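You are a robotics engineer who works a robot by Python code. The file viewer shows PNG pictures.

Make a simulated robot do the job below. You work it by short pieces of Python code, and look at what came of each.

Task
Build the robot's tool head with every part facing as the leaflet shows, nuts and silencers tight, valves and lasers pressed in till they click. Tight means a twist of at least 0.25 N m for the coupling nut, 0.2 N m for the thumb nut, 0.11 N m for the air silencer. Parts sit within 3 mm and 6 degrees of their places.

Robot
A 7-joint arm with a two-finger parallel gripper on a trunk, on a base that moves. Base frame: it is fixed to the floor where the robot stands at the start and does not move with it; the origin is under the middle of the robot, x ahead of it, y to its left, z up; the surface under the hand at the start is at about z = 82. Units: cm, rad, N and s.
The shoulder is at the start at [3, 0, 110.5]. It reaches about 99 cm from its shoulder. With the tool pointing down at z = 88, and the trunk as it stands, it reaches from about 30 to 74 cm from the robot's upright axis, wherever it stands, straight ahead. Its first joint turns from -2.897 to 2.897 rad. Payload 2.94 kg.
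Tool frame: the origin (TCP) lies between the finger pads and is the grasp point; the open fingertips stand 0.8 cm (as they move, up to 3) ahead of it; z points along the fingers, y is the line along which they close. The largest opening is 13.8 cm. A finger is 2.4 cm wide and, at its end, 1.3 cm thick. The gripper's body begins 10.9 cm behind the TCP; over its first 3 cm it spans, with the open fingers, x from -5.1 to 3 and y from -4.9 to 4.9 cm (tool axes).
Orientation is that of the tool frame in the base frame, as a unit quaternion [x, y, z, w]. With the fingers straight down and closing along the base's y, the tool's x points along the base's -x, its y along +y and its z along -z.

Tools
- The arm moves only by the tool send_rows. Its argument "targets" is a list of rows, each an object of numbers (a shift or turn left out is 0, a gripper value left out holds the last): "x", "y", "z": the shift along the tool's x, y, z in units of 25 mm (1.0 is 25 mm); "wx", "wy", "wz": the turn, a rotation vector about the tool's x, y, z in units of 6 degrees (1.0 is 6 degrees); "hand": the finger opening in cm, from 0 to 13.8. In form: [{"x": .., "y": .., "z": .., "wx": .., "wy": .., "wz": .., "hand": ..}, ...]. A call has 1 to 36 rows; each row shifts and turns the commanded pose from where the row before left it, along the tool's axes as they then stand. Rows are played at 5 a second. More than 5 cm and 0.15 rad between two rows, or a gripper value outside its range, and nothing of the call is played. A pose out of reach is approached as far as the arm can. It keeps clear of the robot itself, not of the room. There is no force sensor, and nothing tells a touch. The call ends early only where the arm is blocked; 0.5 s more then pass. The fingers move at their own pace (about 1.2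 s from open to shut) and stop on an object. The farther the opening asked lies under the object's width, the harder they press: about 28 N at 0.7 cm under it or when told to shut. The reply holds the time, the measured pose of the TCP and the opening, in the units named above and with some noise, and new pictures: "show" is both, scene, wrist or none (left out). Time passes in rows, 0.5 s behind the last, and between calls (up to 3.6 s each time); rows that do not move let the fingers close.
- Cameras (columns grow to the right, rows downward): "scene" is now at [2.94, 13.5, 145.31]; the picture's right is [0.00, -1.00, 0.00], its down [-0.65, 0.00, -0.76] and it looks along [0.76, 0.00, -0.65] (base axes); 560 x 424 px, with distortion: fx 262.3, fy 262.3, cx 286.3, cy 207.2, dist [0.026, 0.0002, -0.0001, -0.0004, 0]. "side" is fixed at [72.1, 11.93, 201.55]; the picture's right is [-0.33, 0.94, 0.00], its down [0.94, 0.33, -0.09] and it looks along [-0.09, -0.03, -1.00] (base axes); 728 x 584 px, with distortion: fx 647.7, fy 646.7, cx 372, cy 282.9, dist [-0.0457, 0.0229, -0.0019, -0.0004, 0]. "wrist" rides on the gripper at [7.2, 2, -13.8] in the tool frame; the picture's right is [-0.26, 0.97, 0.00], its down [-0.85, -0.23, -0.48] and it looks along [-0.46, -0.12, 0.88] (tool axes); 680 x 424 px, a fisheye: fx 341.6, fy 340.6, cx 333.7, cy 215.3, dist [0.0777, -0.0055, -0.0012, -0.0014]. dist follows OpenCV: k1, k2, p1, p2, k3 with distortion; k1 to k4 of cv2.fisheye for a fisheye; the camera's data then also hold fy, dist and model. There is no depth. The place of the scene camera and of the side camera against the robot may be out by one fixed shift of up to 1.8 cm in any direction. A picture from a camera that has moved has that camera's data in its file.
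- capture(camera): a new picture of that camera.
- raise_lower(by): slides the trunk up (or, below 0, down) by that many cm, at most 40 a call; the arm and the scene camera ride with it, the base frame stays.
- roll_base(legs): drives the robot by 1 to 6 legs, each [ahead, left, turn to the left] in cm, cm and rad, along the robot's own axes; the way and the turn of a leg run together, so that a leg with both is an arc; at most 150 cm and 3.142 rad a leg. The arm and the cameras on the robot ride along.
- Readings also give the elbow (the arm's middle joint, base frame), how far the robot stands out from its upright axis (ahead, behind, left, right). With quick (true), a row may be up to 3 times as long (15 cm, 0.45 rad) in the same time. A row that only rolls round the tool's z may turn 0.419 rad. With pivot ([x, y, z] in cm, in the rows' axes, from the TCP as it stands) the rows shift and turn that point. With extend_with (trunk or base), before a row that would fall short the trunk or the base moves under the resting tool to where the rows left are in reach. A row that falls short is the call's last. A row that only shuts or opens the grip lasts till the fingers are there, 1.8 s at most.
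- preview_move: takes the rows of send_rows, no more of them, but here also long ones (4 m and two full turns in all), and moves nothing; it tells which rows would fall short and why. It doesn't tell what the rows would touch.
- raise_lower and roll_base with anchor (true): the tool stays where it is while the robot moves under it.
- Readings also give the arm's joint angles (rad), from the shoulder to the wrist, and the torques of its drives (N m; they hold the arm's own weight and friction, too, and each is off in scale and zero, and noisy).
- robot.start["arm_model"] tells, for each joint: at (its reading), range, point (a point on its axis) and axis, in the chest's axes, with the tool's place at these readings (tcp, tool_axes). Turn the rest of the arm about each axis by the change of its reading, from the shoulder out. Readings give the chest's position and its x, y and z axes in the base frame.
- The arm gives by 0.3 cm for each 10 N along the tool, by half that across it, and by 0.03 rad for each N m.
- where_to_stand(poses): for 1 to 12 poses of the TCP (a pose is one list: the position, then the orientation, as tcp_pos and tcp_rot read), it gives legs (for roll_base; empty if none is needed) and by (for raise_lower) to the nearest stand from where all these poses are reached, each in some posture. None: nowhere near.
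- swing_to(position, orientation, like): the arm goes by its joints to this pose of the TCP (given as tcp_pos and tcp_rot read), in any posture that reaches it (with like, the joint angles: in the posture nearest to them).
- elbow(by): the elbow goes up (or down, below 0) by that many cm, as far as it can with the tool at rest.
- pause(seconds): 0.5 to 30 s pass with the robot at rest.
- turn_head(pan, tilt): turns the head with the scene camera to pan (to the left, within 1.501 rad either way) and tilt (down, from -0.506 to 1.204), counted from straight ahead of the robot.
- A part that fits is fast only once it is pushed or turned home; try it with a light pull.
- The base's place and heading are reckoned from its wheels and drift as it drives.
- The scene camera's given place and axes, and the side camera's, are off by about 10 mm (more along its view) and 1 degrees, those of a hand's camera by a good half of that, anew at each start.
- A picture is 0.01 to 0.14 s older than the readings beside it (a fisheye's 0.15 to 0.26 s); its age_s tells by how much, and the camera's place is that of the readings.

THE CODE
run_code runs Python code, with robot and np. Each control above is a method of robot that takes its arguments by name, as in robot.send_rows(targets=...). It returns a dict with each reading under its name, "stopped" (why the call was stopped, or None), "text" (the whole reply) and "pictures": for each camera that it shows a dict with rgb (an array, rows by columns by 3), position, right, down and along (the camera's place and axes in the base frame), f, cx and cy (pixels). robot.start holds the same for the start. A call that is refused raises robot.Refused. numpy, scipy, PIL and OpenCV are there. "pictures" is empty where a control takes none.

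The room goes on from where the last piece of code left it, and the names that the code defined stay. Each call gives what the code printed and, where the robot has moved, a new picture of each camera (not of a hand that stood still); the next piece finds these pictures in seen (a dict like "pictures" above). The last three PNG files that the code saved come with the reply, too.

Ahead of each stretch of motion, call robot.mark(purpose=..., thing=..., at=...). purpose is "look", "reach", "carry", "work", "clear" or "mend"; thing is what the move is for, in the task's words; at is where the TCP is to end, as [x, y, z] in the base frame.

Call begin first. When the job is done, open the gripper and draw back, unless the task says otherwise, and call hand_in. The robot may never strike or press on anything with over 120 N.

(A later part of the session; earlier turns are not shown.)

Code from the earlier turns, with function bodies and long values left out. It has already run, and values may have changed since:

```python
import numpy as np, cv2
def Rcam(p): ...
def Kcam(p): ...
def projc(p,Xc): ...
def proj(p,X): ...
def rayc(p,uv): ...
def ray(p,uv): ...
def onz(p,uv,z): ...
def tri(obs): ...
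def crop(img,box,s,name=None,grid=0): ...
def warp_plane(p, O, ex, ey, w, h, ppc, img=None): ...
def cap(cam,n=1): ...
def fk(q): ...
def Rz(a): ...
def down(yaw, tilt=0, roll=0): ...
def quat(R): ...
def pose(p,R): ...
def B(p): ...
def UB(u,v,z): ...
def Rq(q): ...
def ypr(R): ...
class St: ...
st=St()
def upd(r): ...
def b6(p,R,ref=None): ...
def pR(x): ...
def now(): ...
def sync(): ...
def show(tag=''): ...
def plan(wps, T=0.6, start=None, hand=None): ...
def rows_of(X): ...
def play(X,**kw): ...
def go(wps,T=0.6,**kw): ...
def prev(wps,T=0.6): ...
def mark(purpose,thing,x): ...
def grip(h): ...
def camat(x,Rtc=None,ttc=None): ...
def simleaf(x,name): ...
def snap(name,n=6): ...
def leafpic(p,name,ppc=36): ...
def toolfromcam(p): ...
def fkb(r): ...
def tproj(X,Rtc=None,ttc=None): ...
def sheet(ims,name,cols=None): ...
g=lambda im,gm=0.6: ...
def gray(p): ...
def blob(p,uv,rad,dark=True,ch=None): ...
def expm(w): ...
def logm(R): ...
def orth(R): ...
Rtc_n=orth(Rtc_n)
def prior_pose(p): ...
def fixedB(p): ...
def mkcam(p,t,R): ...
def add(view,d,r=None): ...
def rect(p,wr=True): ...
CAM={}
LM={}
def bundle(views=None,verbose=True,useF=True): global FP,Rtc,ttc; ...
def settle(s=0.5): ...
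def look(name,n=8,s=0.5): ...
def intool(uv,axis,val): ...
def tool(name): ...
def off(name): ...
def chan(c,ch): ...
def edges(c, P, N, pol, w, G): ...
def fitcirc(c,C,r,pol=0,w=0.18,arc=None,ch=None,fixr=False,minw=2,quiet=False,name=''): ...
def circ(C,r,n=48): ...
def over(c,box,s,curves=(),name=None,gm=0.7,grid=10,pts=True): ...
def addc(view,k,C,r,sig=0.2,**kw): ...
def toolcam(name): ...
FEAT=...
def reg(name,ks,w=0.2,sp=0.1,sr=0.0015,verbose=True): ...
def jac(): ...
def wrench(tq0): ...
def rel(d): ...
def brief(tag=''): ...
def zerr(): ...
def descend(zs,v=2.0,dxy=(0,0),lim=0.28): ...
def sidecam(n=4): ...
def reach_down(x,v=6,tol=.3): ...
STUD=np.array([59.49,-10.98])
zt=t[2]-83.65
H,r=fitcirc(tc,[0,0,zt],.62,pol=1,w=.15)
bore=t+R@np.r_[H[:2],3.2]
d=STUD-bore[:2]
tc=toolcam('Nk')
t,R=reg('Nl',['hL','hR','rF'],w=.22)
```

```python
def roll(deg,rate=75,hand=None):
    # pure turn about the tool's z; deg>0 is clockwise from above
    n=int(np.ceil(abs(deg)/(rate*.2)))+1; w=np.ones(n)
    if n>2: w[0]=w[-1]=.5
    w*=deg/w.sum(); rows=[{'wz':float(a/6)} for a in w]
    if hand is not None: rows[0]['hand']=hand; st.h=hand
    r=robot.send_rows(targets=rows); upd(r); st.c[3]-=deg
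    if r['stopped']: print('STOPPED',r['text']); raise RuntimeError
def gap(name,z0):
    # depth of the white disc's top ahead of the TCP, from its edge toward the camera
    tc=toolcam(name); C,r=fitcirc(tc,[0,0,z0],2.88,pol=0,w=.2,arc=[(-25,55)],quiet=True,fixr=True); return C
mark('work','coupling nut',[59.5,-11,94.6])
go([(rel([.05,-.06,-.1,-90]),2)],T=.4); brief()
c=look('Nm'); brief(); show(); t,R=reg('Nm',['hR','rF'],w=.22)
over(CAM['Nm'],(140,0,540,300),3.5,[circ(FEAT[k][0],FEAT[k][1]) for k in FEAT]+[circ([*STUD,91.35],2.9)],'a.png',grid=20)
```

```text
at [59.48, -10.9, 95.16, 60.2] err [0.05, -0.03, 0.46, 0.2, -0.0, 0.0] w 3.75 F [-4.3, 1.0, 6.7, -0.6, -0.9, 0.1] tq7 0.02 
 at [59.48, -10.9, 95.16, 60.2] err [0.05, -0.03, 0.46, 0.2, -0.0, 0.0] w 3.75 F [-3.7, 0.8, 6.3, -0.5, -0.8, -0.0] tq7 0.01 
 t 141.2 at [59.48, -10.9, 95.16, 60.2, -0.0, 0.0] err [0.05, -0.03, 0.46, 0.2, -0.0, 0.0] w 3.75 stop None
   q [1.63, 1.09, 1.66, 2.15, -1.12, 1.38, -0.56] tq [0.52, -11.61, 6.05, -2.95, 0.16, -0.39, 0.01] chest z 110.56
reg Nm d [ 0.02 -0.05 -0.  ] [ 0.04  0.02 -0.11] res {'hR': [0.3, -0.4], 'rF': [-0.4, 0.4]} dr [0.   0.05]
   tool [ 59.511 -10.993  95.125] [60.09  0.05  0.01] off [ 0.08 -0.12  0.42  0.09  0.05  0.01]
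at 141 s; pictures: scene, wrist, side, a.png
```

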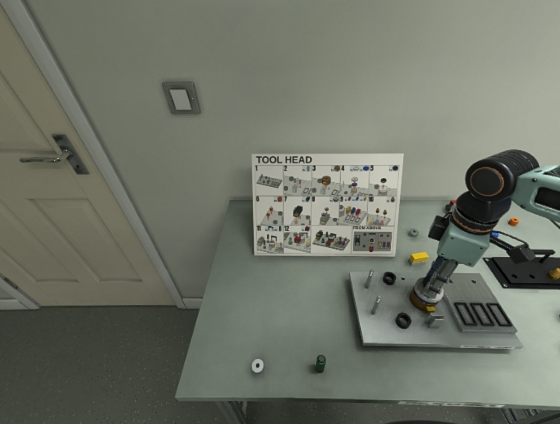

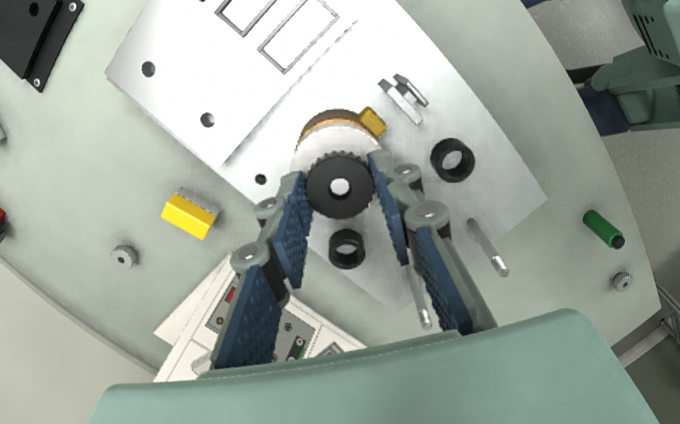

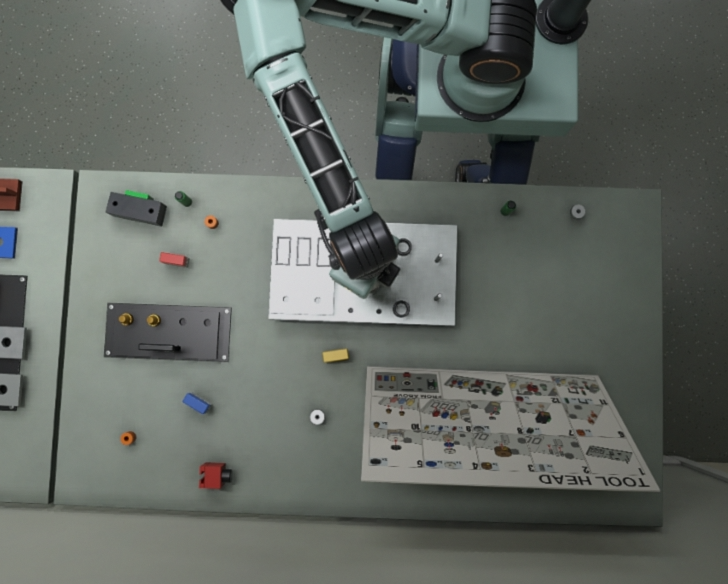

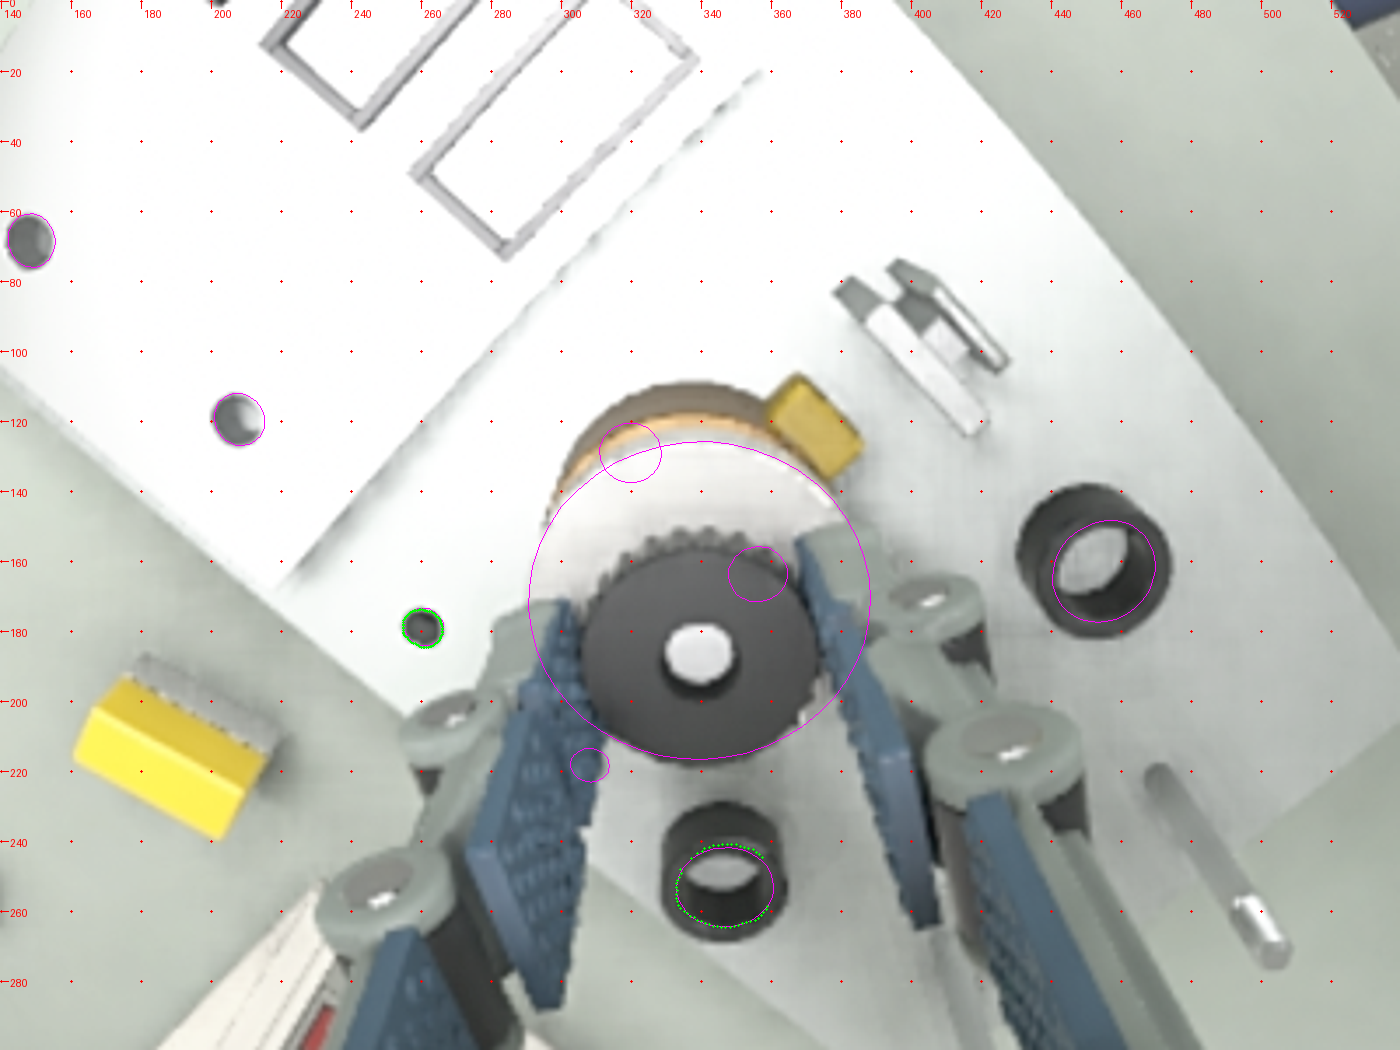

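```python
roll(190); brief()
c=look('Nn'); brief(); show(); t,R=reg('Nn',['rN','rF','hL'],w=.22)
sheet([over(toolcam(n),(290,100,390,230),6,[],gm=.6) for n in('Nl','Nm','Nn')],'b.png')
over(CAM['Nn'],(140,0,540,300),3.5,[circ(FEAT[k][0],FEAT[k][1]) for k in FEAT]+[circ([*STUD,91.35],2.9)],'a.png',grid=20)
```

```text
at [59.46, -10.94, 94.99, -129.98] err [0.03, -0.06, 0.29, 0.02, -0.22, -0.13] w 3.75 F [-30.6, 13.7, 20.5, -2.2, -7.9, 0.7] tq7 0.03 
 at [59.46, -10.94, 94.99, -129.98] err [0.03, -0.06, 0.29, 0.02, -0.16, -0.03] w 3.75 F [-30.0, 13.9, 21.9, -2.4, -7.6, 0.6] tq7 -0.03 
 t 144.8 at [59.46, -10.94, 94.99, -129.98, -0.16, -0.03] err [0.03, -0.06, 0.29, 0.02, -0.16, -0.03] w 3.75 stop None
   q [1.48, 0.45, 1.15, 2.15, -0.54, 0.88, 2.26] tq [0.23, -8.54, 3.13, -6.22, 0.06, -1.05, -0.03] chest z 110.52
reg Nn d [ 0.01 -0.04 -0.02] [-0.02 -0.01 -0.04] res {'rN': [-0.0, -0.1], 'rF': [-0.1, 0.0], 'hL': [0.1, 0.1]} dr [ 0.01 -0.    0.01]
   tool [ 59.517 -10.986  94.964] [-130.06   -0.15   -0.03] off [ 0.09 -0.11  0.26 -0.06 -0.15 -0.03]
at 145 s; pictures: scene, wrist, side, b.png, a.png
```

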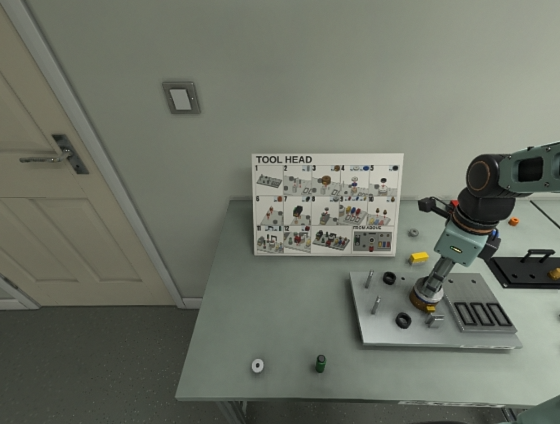

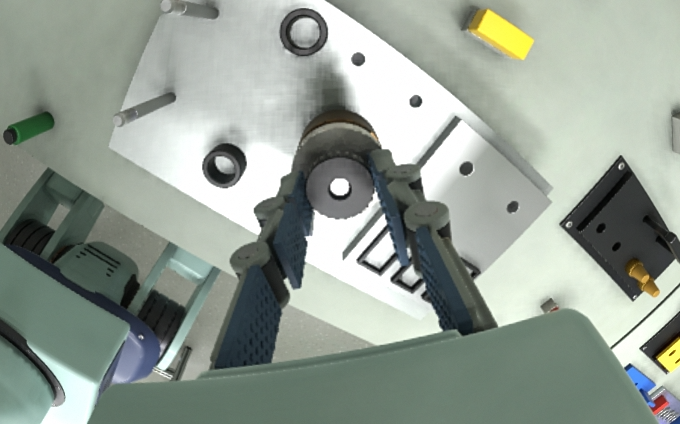

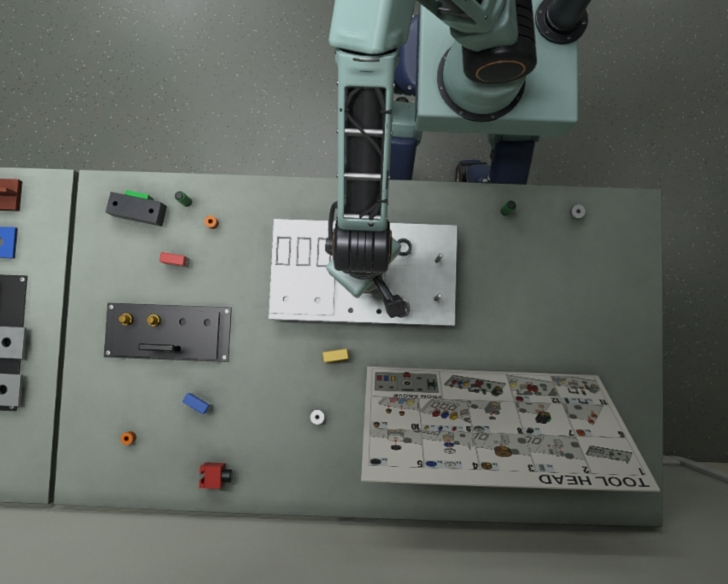

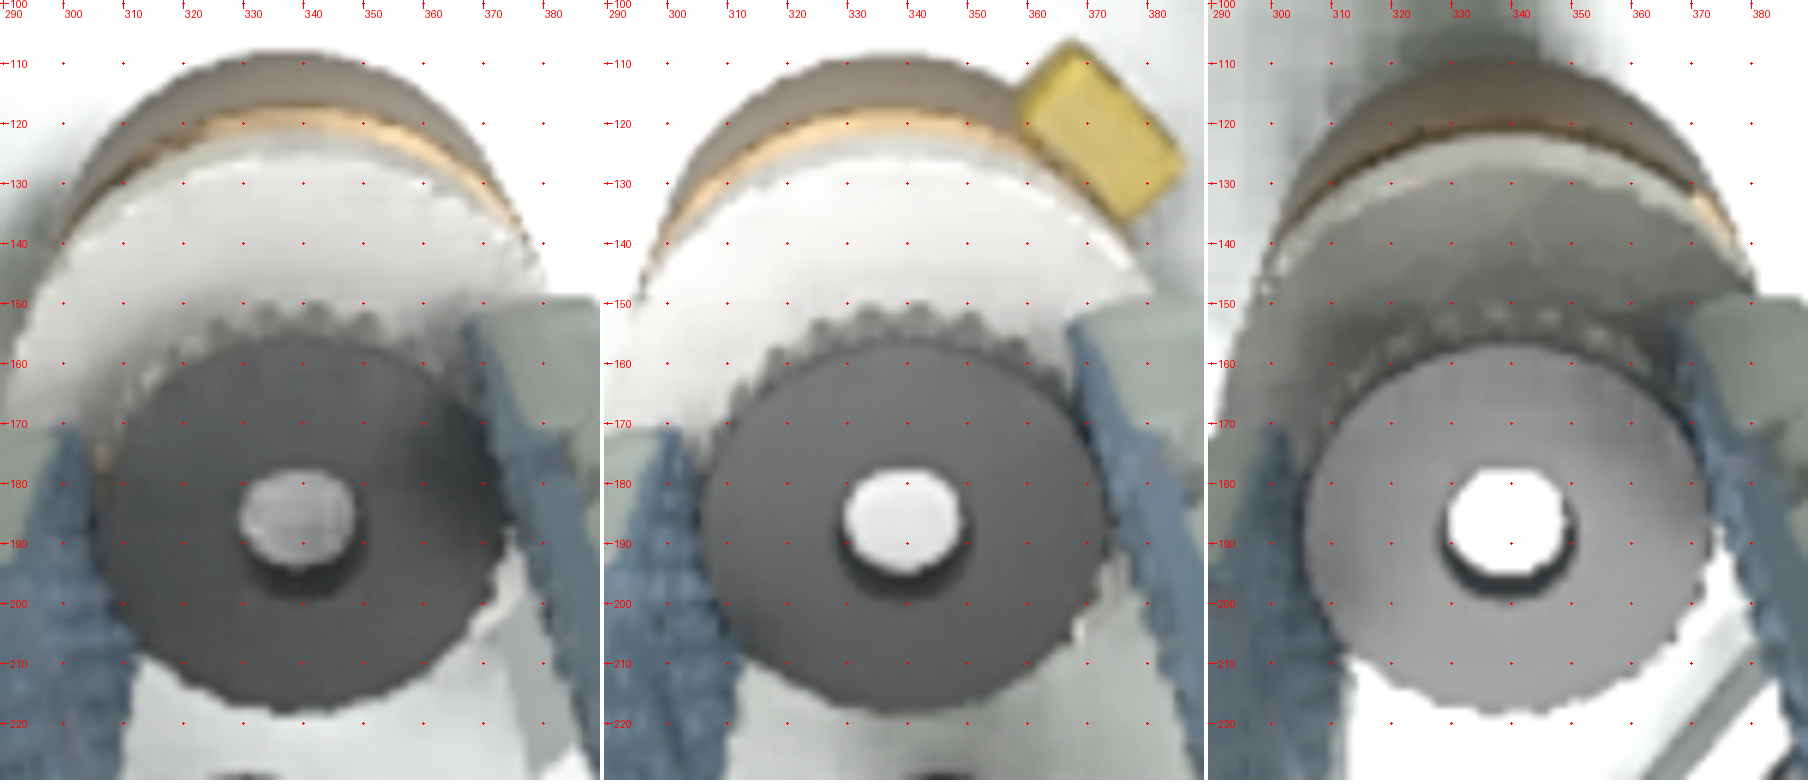

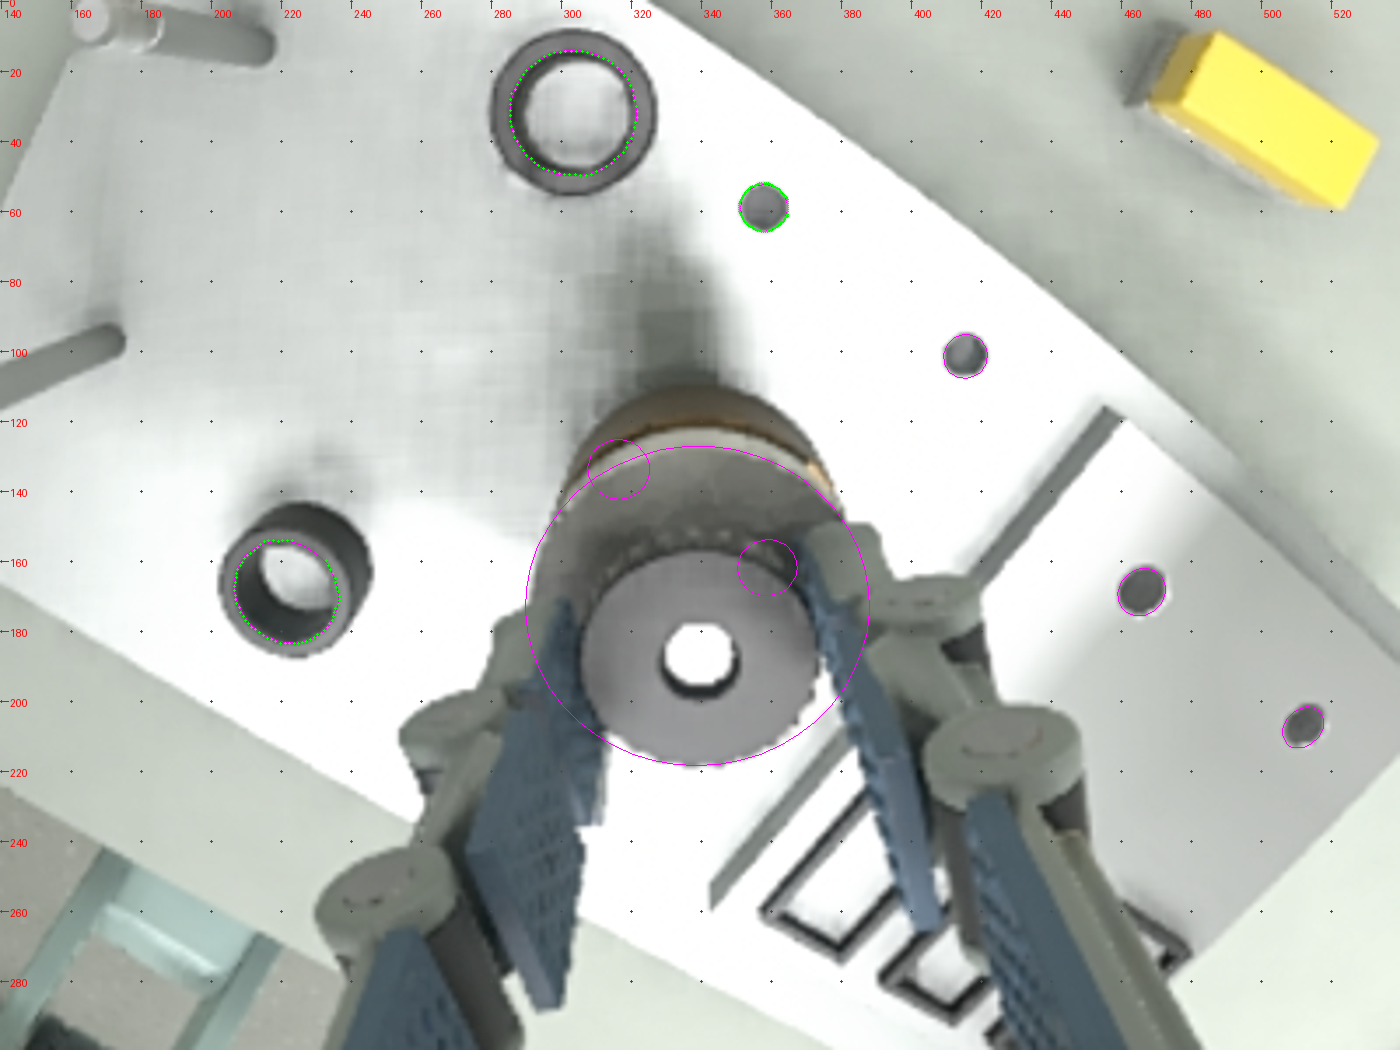

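```python
def rollrows(deg,rate):
    n=int(np.ceil(abs(deg)/(rate*.2)))+1; w=np.ones(n)
    if n>2: w[0]=w[-1]=.5
    w*=deg/w.sum(); return [{'wz':float(a/6)} for a in w]
def send(rows):
    r=robot.send_rows(targets=rows); upd(r)
    st.c[3]-=6*sum(q.get('wz',0) for q in rows); st.c[2]-=2.5*sum(q.get('z',0) for q in rows)
    for q in rows: st.h=q.get('hand',st.h)
    if r['stopped']: print('STOPPED',r['text']); raise RuntimeError
def regrip(back,op,cl,dz=0):
    send([{'hand':op,'z':-dz/2.5}]+rollrows(-back,105)+[{}, {'hand':cl}])
def screw(deg,feed,rate=80):
    rr=rollrows(deg,rate); k=len(rr)//2
    send([{'z':feed/2/2.5}]+rr+[{'z':feed/2/2.5}] if feed else rr)
def tw(tag=''): print(tag,'at',now()[:4].round(2).tolist(),'err',(now()-st.c).round(2).tolist(),'w',st.w,'q7',st.q[6],'tq7',st.tq[6])
regrip(290,5.2,2.6,dz=.15); tw('regrip')
c=look('No',s=0); tc=toolcam('No'); fitcirc(tc,[0,0,zt],1.78,pol=0,w=.15,arc=[(140,220)])
if abs(st.w-3.75)<.15:
    screw(310,.26); tw('screw')
    c=look('Np'); tw(); t,R=reg('Np',['rN','rF','hL','hR'],w=.22)
    sheet([over(toolcam(n),(290,100,390,230),6,[],gm=.6) for n in('Nn','No','Np')],'b.png')
```

```text
regrip at [59.55, -10.89, 95.02, 160.41] err [0.12, -0.02, 0.17, 0.41, 0.0, -0.11] w 3.63 q7 -2.204 tq7 0.03
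circ  [-0.178 -0.02   1.567] dia 3.503 n 20 mad 0.009
screw at [59.59, -10.85, 94.71, -150.12] err [0.16, 0.02, 0.12, -0.12, 0.01, -0.26] w 3.62 q7 2.566 tq7 0.02
 at [59.6, -10.85, 94.71, -150.12] err [0.17, 0.02, 0.12, -0.12, 0.01, -0.26] w 3.62 q7 2.566 tq7 -0.01
reg Np d [-0.02 -0.05  0.02] [-0.02 -0.01 -0.07] res {'rN': [-0.1, -0.1], 'rF': [0.0, -0.0], 'hL': [-0.1, -0.0], 'hR': [0.2, 0.2]} dr [-0.02 -0.    0.01 -0.01]
   tool [ 59.611 -10.946  94.74 ] [-150.17   -0.03   -0.2 ] off [ 0.18 -0.07  0.15 -0.17 -0.03 -0.2 ]
at 155 s; pictures: scene, wrist, side, b.png
```

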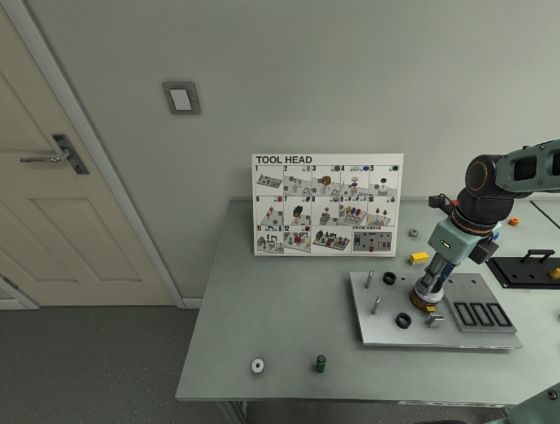

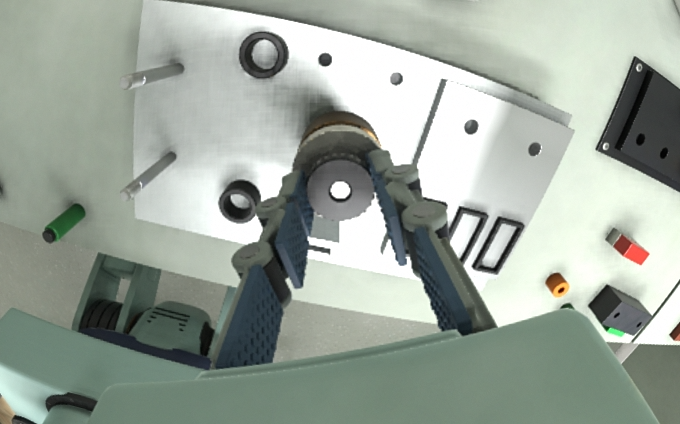

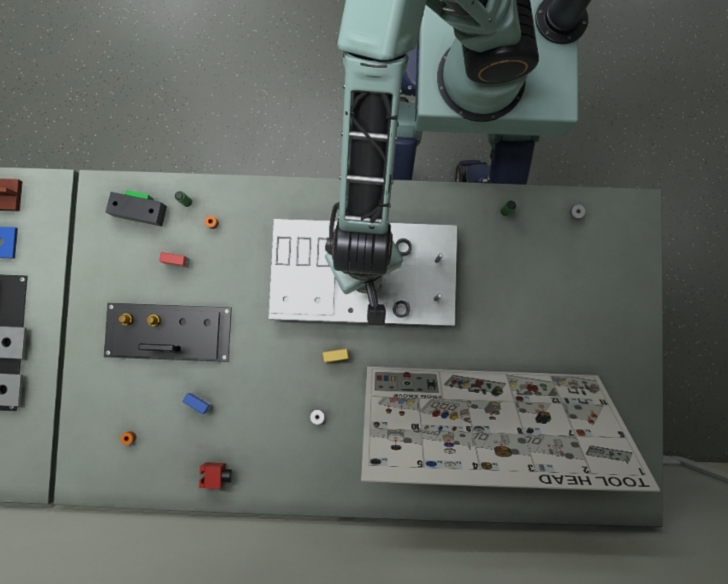

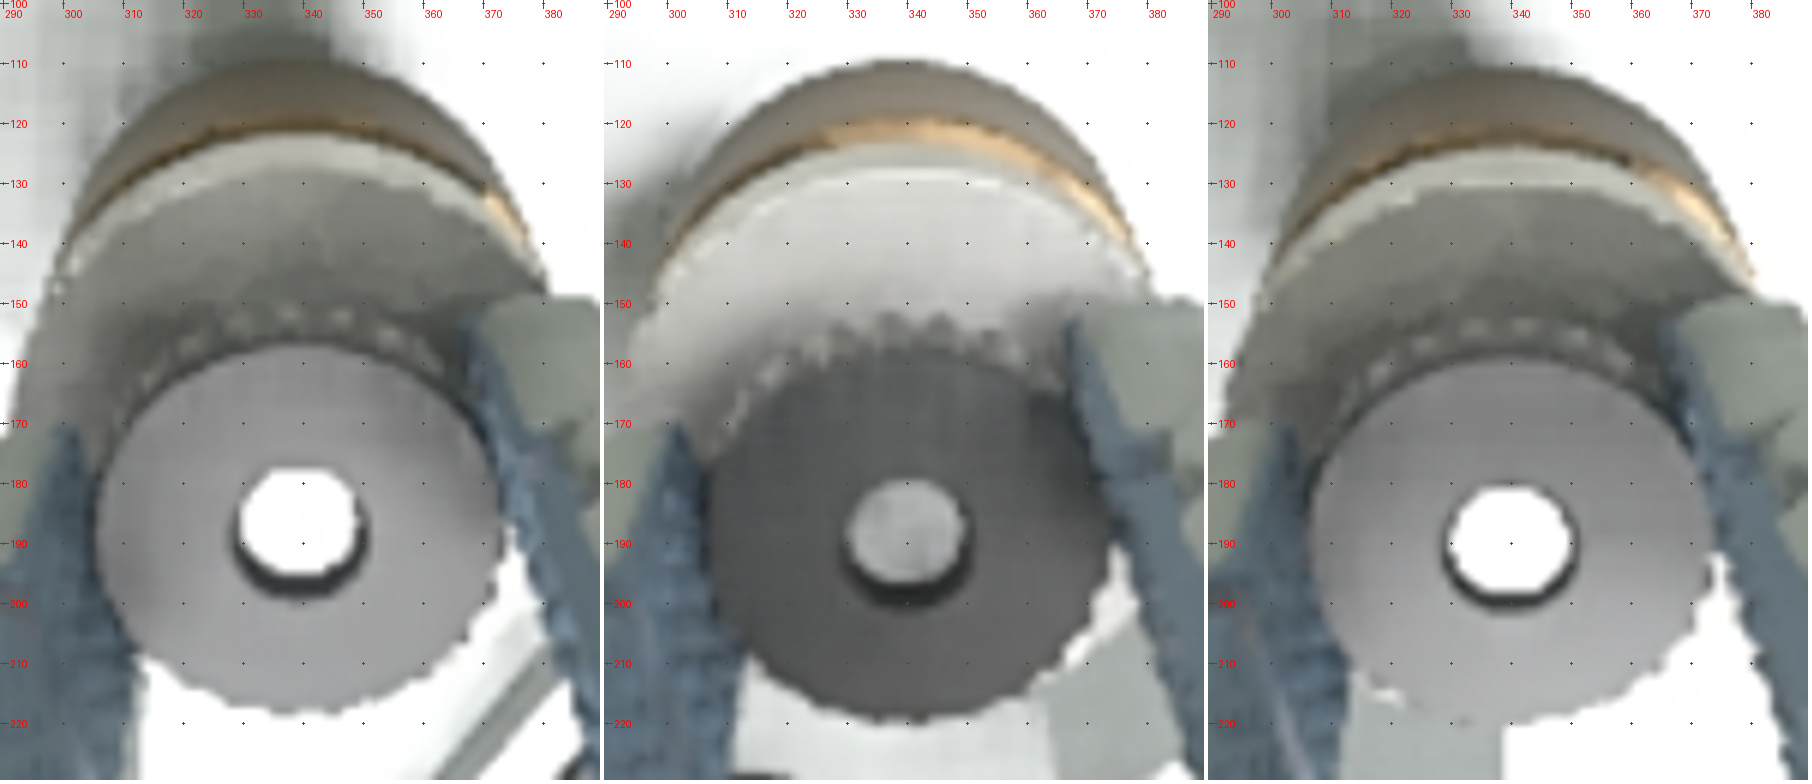

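```python
regrip(280,5.2,2.6,dz=.03); tw('regrip')
c=look('Nq',s=0)
def tighten(first,step,maxdeg,target,feed=0,base=0.0):
    tot=0
    while tot<maxdeg:
        a=first if tot==0 else (step if st.tq[6]-base<0.08 else step/2); a=min(a,maxdeg-tot)
        rr=rollrows(a,80 if a>45 else 50)
        send(([{'z':feed/2.5}] if tot==0 and feed else [])+rr); tot+=a; tw(f'{tot}')
        if st.tq[6]-base>=target: break
    return tot
if abs(st.w-3.7)<.2:
    tighten(110,30,290,.42,feed=.12)
    c=look('Nr'); tw()
    sheet([over(toolcam(n),(290,100,390,230),6,[],gm=.6) for n in('Np','Nq','Nr')],'b.png')
```

```text
regrip at [59.45, -10.97, 94.85, 130.29] err [0.02, -0.1, 0.23, 0.29, -0.0, 0.0] w 3.62 q7 -1.698 tq7 -0.01
110 at [59.3, -10.9, 94.72, 20.15] err [-0.13, -0.02, 0.22, 0.15, -0.07, 0.15] w 3.54 q7 0.099 tq7 -0.02
140 at [59.3, -10.87, 94.71, -10.3] err [-0.13, 0.01, 0.21, -0.3, -0.11, 0.01] w 3.54 q7 0.572 tq7 -0.01
170 at [59.41, -10.85, 94.62, -40.14] err [-0.02, 0.03, 0.12, -0.14, -0.34, -0.07] w 3.54 q7 1.019 tq7 0.02
200 at [59.44, -10.84, 94.61, -70.02] err [0.01, 0.04, 0.11, -0.02, -0.31, -0.15] w 3.54 q7 1.457 tq7 -0.01
230 at [59.47, -10.83, 94.59, -99.92] err [0.04, 0.05, 0.09, 0.08, -0.16, 0.01] w 3.54 q7 1.883 tq7 -0.03
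260 at [59.6, -10.91, 94.64, -129.89] err [0.17, -0.03, 0.14, 0.11, -0.06, -0.1] w 3.54 q7 2.3 tq7 -0.04
290 at [59.63, -10.94, 94.62, -160.1] err [0.19, -0.06, 0.12, -0.1, -0.25, -0.04] w 3.54 q7 2.73 tq7 -0.16
 at [59.63, -10.94, 94.62, -160.1] err [0.19, -0.06, 0.12, -0.1, -0.25, -0.04] w 3.54 q7 2.73 tq7 -0.11
at 169 s; pictures: scene, wrist, side, b.png
```

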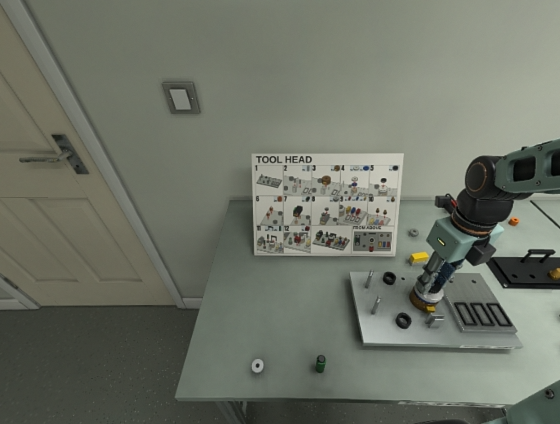

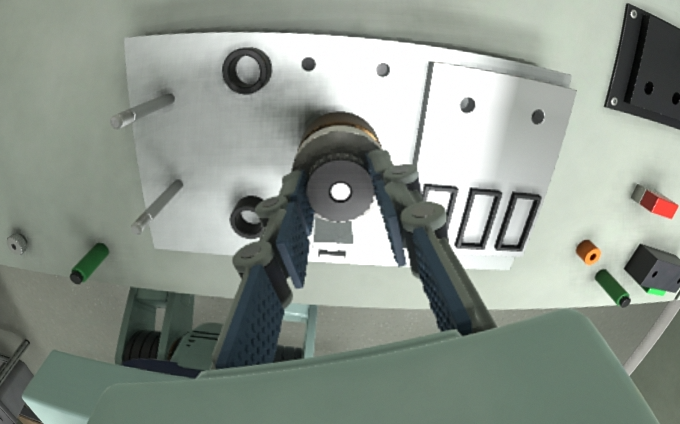

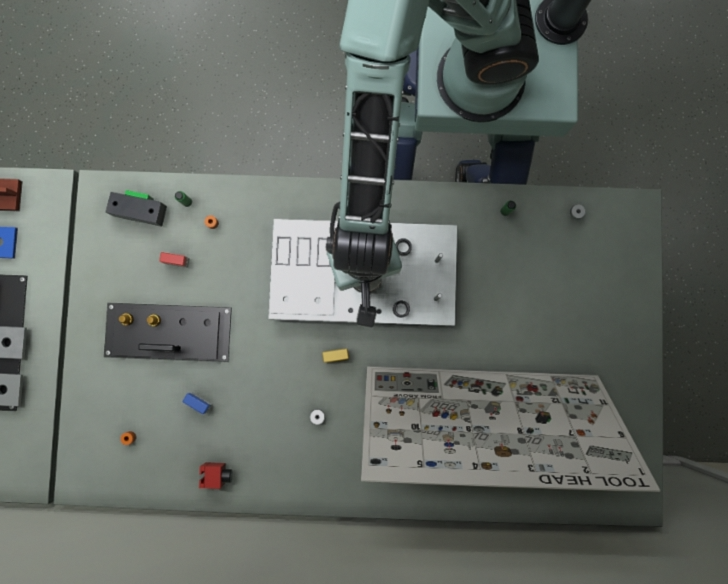

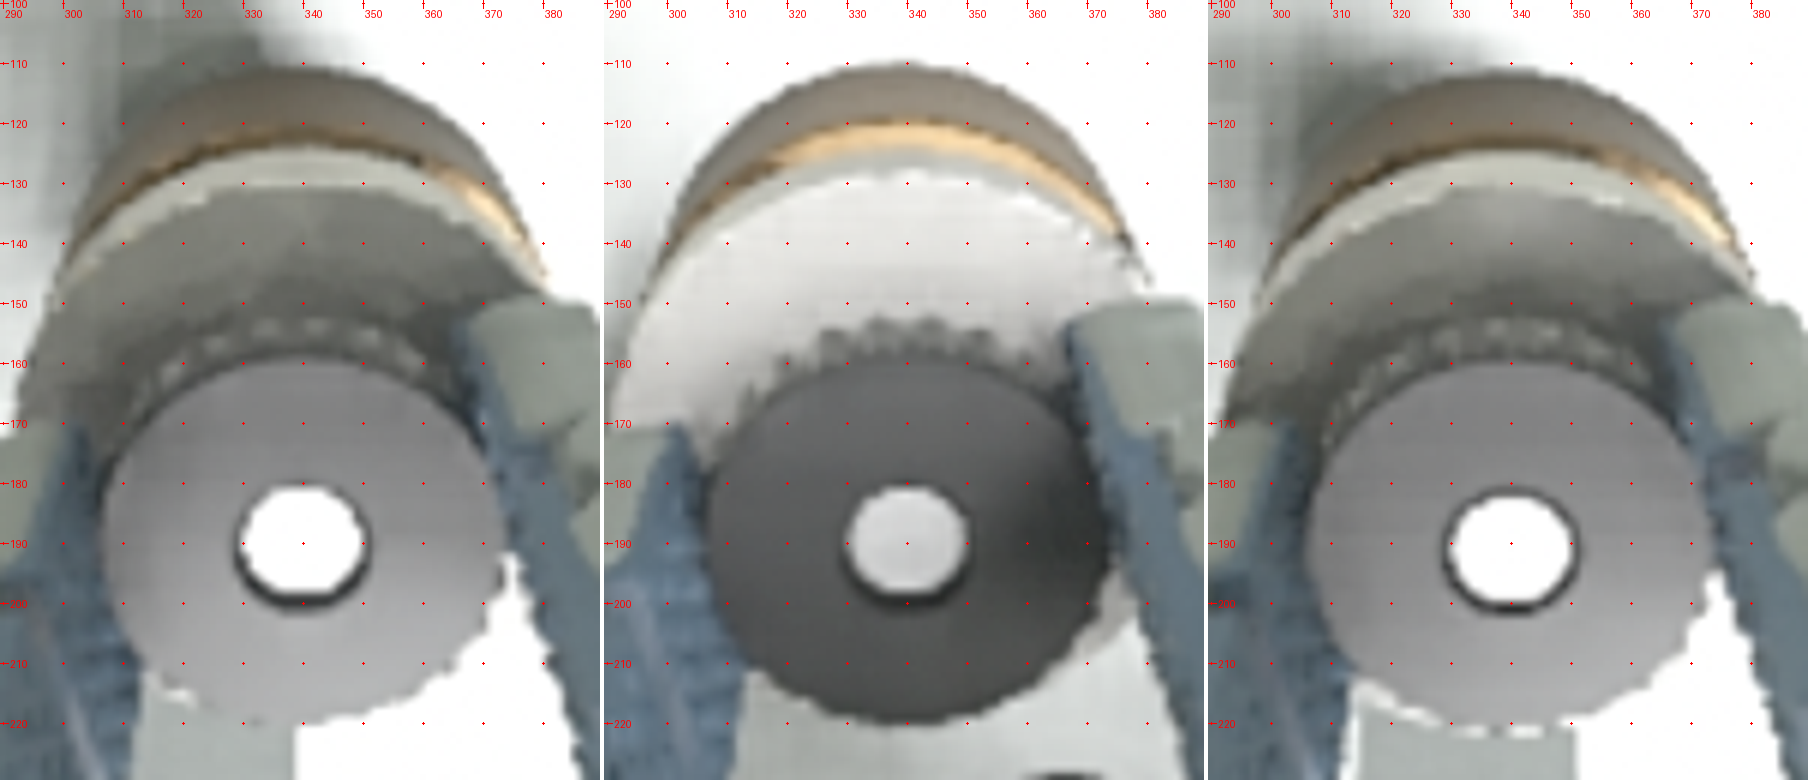

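```python
for n in('Nl','Nm','Nn','No','Np','Nq','Nr'):
    tc=toolcam(n); t,R=tool(n)
    Hn,rn=fitcirc(tc,[-.05,0,1.57],.62,pol=1,w=.12,arc=[(110,250)],quiet=True,fixr=True)
    Hs,rs=fitcirc(tc,[.03,0,1.57],.52,pol=-1,w=.18,arc=[(100,260)],quiet=True,fixr=True)
    print(n,t.round(2),Hn.round(3),Hs.round(3),'stud below nut top',round((Hs[0]-Hn[0])*16.6/7.3,3))
t,R=reg('Nr',['rF','hL','hR','sL','sR'],w=.22)
print([l['joint torques'][6] for l in st.log[-14:]])
```

```text
Nl [ 59.51 -10.99  95.17] [-0.019 -0.005  1.57 ] [0.243 0.039 1.57 ] stud below nut top 0.596
Nm [ 59.51 -10.99  95.12] [-0.029 -0.013  1.57 ] [0.209 0.036 1.57 ] stud below nut top 0.54
Nn [ 59.52 -10.99  94.96] [-0.025 -0.013  1.57 ] [0.158 0.028 1.57 ] stud below nut top 0.415
No [ 59.57 -10.86  95.02] [-0.123 -0.007  1.57 ] [0.068 0.022 1.57 ] stud below nut top 0.435
Np [ 59.61 -10.95  94.74] [-0.15  -0.021  1.57 ] [-0.042  0.007  1.57 ] stud below nut top 0.246
Nq [ 59.53 -10.98  94.82] [-0.152 -0.02   1.57 ] [-0.022  0.008  1.57 ] stud below nut top 0.294
Nr [ 59.61 -10.87  94.66] [-0.187 -0.026  1.57 ] [-0.129 -0.012  1.57 ] stud below nut top 0.133
reg Nr d [-0.02 -0.03 -0.03] [-0.03  0.   -0.18] res {'rF': [0.2, -0.1], 'hL': [-0.2, -0.2], 'hR': [0.0, 0.0], 'sL': [-0.2, 0.1], 'sR': [0.1, 0.2]} dr [ 0.    0.01 -0.   -0.01 -0.  ]
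   tool [ 59.593 -10.956  94.597] [-160.26   -0.2    -0.09] off [ 0.16 -0.08  0.1  -0.26 -0.2  -0.09]
[0.03, -0.03, 0.03, 0.02, -0.01, -0.01, -0.02, -0.01, 0.02, -0.01, -0.03, -0.04, -0.16, -0.11]
at 169 s; pictures: none, as the robot has not moved
```

```python
go([(rel([-.08,.06,.02]),1,5.2)],T=.2)
send(rollrows(-290,105)+[{},{'hand':2.6}]); tw('regrip')
c=look('Ns',s=0)
if abs(st.w-3.65)<.2:
    tighten(150,24,290,.42,feed=.08)
    c=look('Nt'); tw()
    sheet([over(toolcam(n),(290,100,390,230),6,[],gm=.6) for n in('Nr','Ns','Nt')],'b.png')
```

```text
regrip at [59.45, -10.87, 94.65, 130.29] err [0.1, -0.06, 0.13, 0.29, -0.17, 0.19] w 3.8 q7 -1.695 tq7 0.0
150 at [59.49, -10.94, 94.54, -20.05] err [0.14, -0.13, 0.1, -0.05, -0.01, 0.23] w 3.8 q7 0.726 tq7 -0.08
174 at [59.49, -10.94, 94.53, -44.01] err [0.14, -0.13, 0.09, -0.01, 0.06, 0.25] w 3.8 q7 1.089 tq7 -0.08
198 at [59.48, -10.94, 94.51, -67.61] err [0.13, -0.13, 0.07, 0.39, 0.06, 0.15] w 3.8 q7 1.436 tq7 0.06
222 at [59.4, -10.91, 94.59, -91.61] err [0.05, -0.09, 0.15, 0.39, -0.07, 0.09] w 3.69 q7 1.778 tq7 0.05
246 at [59.44, -10.89, 94.61, -115.0] err [0.09, -0.07, 0.17, 1.0, -0.25, 0.06] w 3.5 q7 2.101 tq7 0.39
258.0 at [59.44, -10.93, 94.61, -126.68] err [0.09, -0.12, 0.17, 1.32, -0.09, 0.07] w 3.66 q7 2.255 tq7 0.57
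 at [59.44, -10.93, 94.61, -126.93] err [0.09, -0.12, 0.17, 1.07, -0.09, 0.07] w 3.66 q7 2.26 tq7 0.51
at 185 s; pictures: scene, wrist, side, b.png
```

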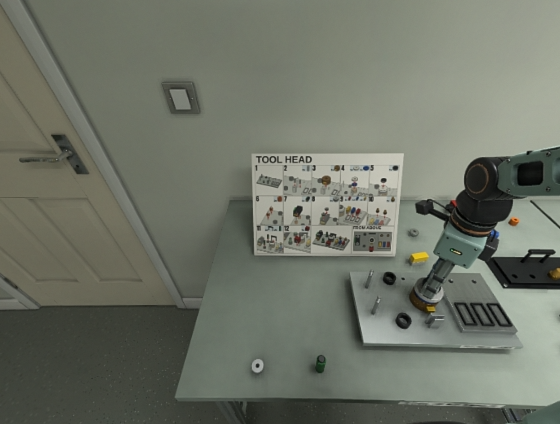

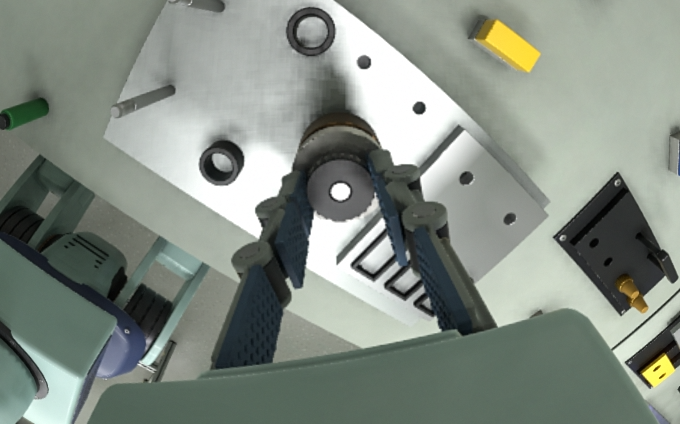

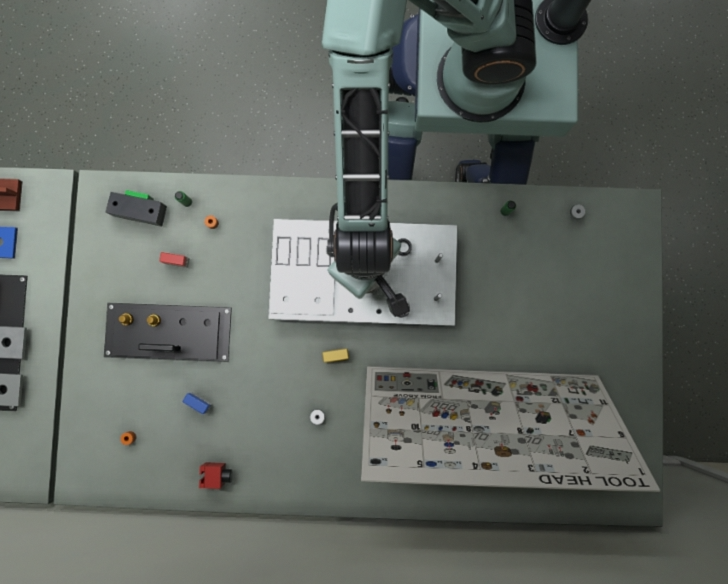

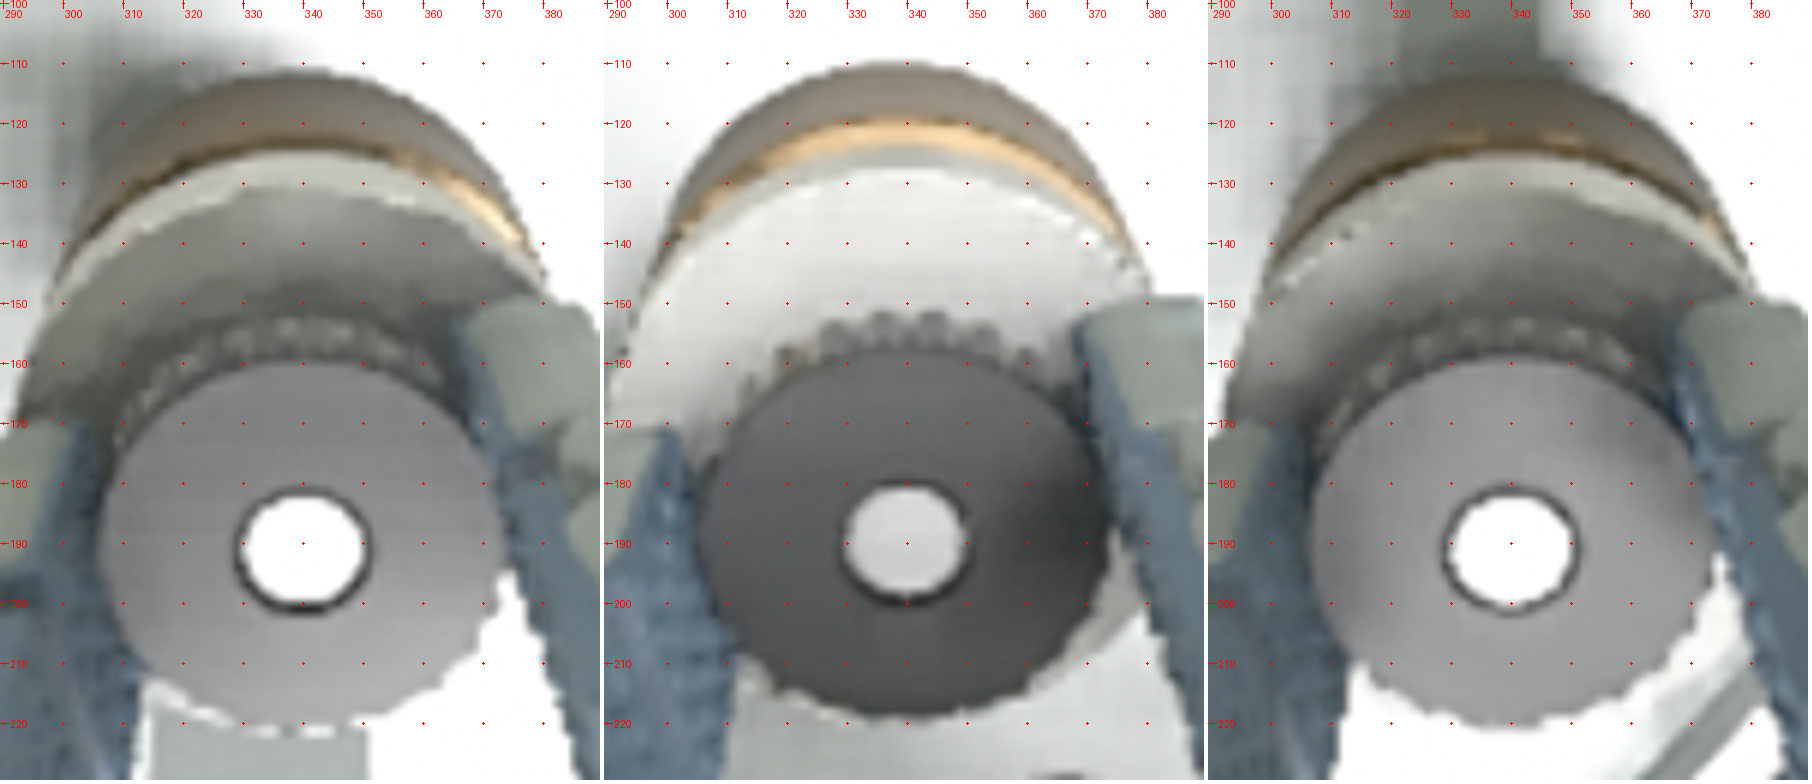

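```python
for k in('rN','rF','hL','hR','sL','sR'): addc('Nn',k,*FEAT[k][:2],pol=1,quiet=True); 
for k in('rF','hL','hR','sL','sR'): addc('Nr',k,*FEAT[k][:2],pol=1,quiet=True)
print('laser2',tri([(CAM['side'],(178.5,194.8)),(CAM['D1'],(116,286)),(CAM['D2g'],(47,290))]))
sheet([over(CAM['Bk'],(515,55,630,110),6),over(CAM['Bk'],(520,160,620,240),6),over(CAM['Nr'],(100,85,190,135),6),over(CAM['Nr'],(120,170,200,245),6),over(CAM['D2g'],(50,165,105,215),9),over(CAM['Nn'],(105,85,185,135),6)],'a.png',2)
mark('clear','coupling nut',[59.5,-11,98])
x=st.c.copy(); b=LM['or1']
go([(rel([0,0,.1,1]),1.5,5.2),(np.r_[x[:2],98,-127,0,0],10)],T=0.4)
mark('reach','orange spacer',[b[0],b[1],85.7])
go([([53,-32,96.5,-113,0,0],18,4.2),([b[0],b[1],92,-110,0,0],14),([b[0],b[1],85.55,-110,0,0],6)]); c=look('S2'); show()
t,R=tool('S2'); zt=t[2]-83.97; tc=toolcam('S2'); H,r=fitcirc(tc,[0,0,zt],.45,pol=1,w=.35)
over(tc,(260,110,420,250),8,[circ(H,1.1),circ(H,.45)],'b.png')
```

```text
laser2 (array([ 46.1858359 , -44.89642868,  87.42835348]), [array([-0.2,  0.1]), array([-0.4, -0.2]), array([ 0.1, -0.2])])
 t 191.7 at [50.13, -39.97, 85.57, -110.05, 0.08, 0.08] err [0.09, -0.15, 0.02, -0.05, 0.08, 0.08] w 4.27 stop None
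   q [1.75, 0.98, 0.98, 1.66, -0.93, 1.03, 1.46] tq [0.74, -18.14, 6.04, -4.58, 0.1, -0.18, -0.09] chest z 110.51
circ  [ 0.033 -0.193  1.64 ] dia 0.94 n 72 mad 0.012
at 192 s; pictures: scene, wrist, side, a.png, b.png
```

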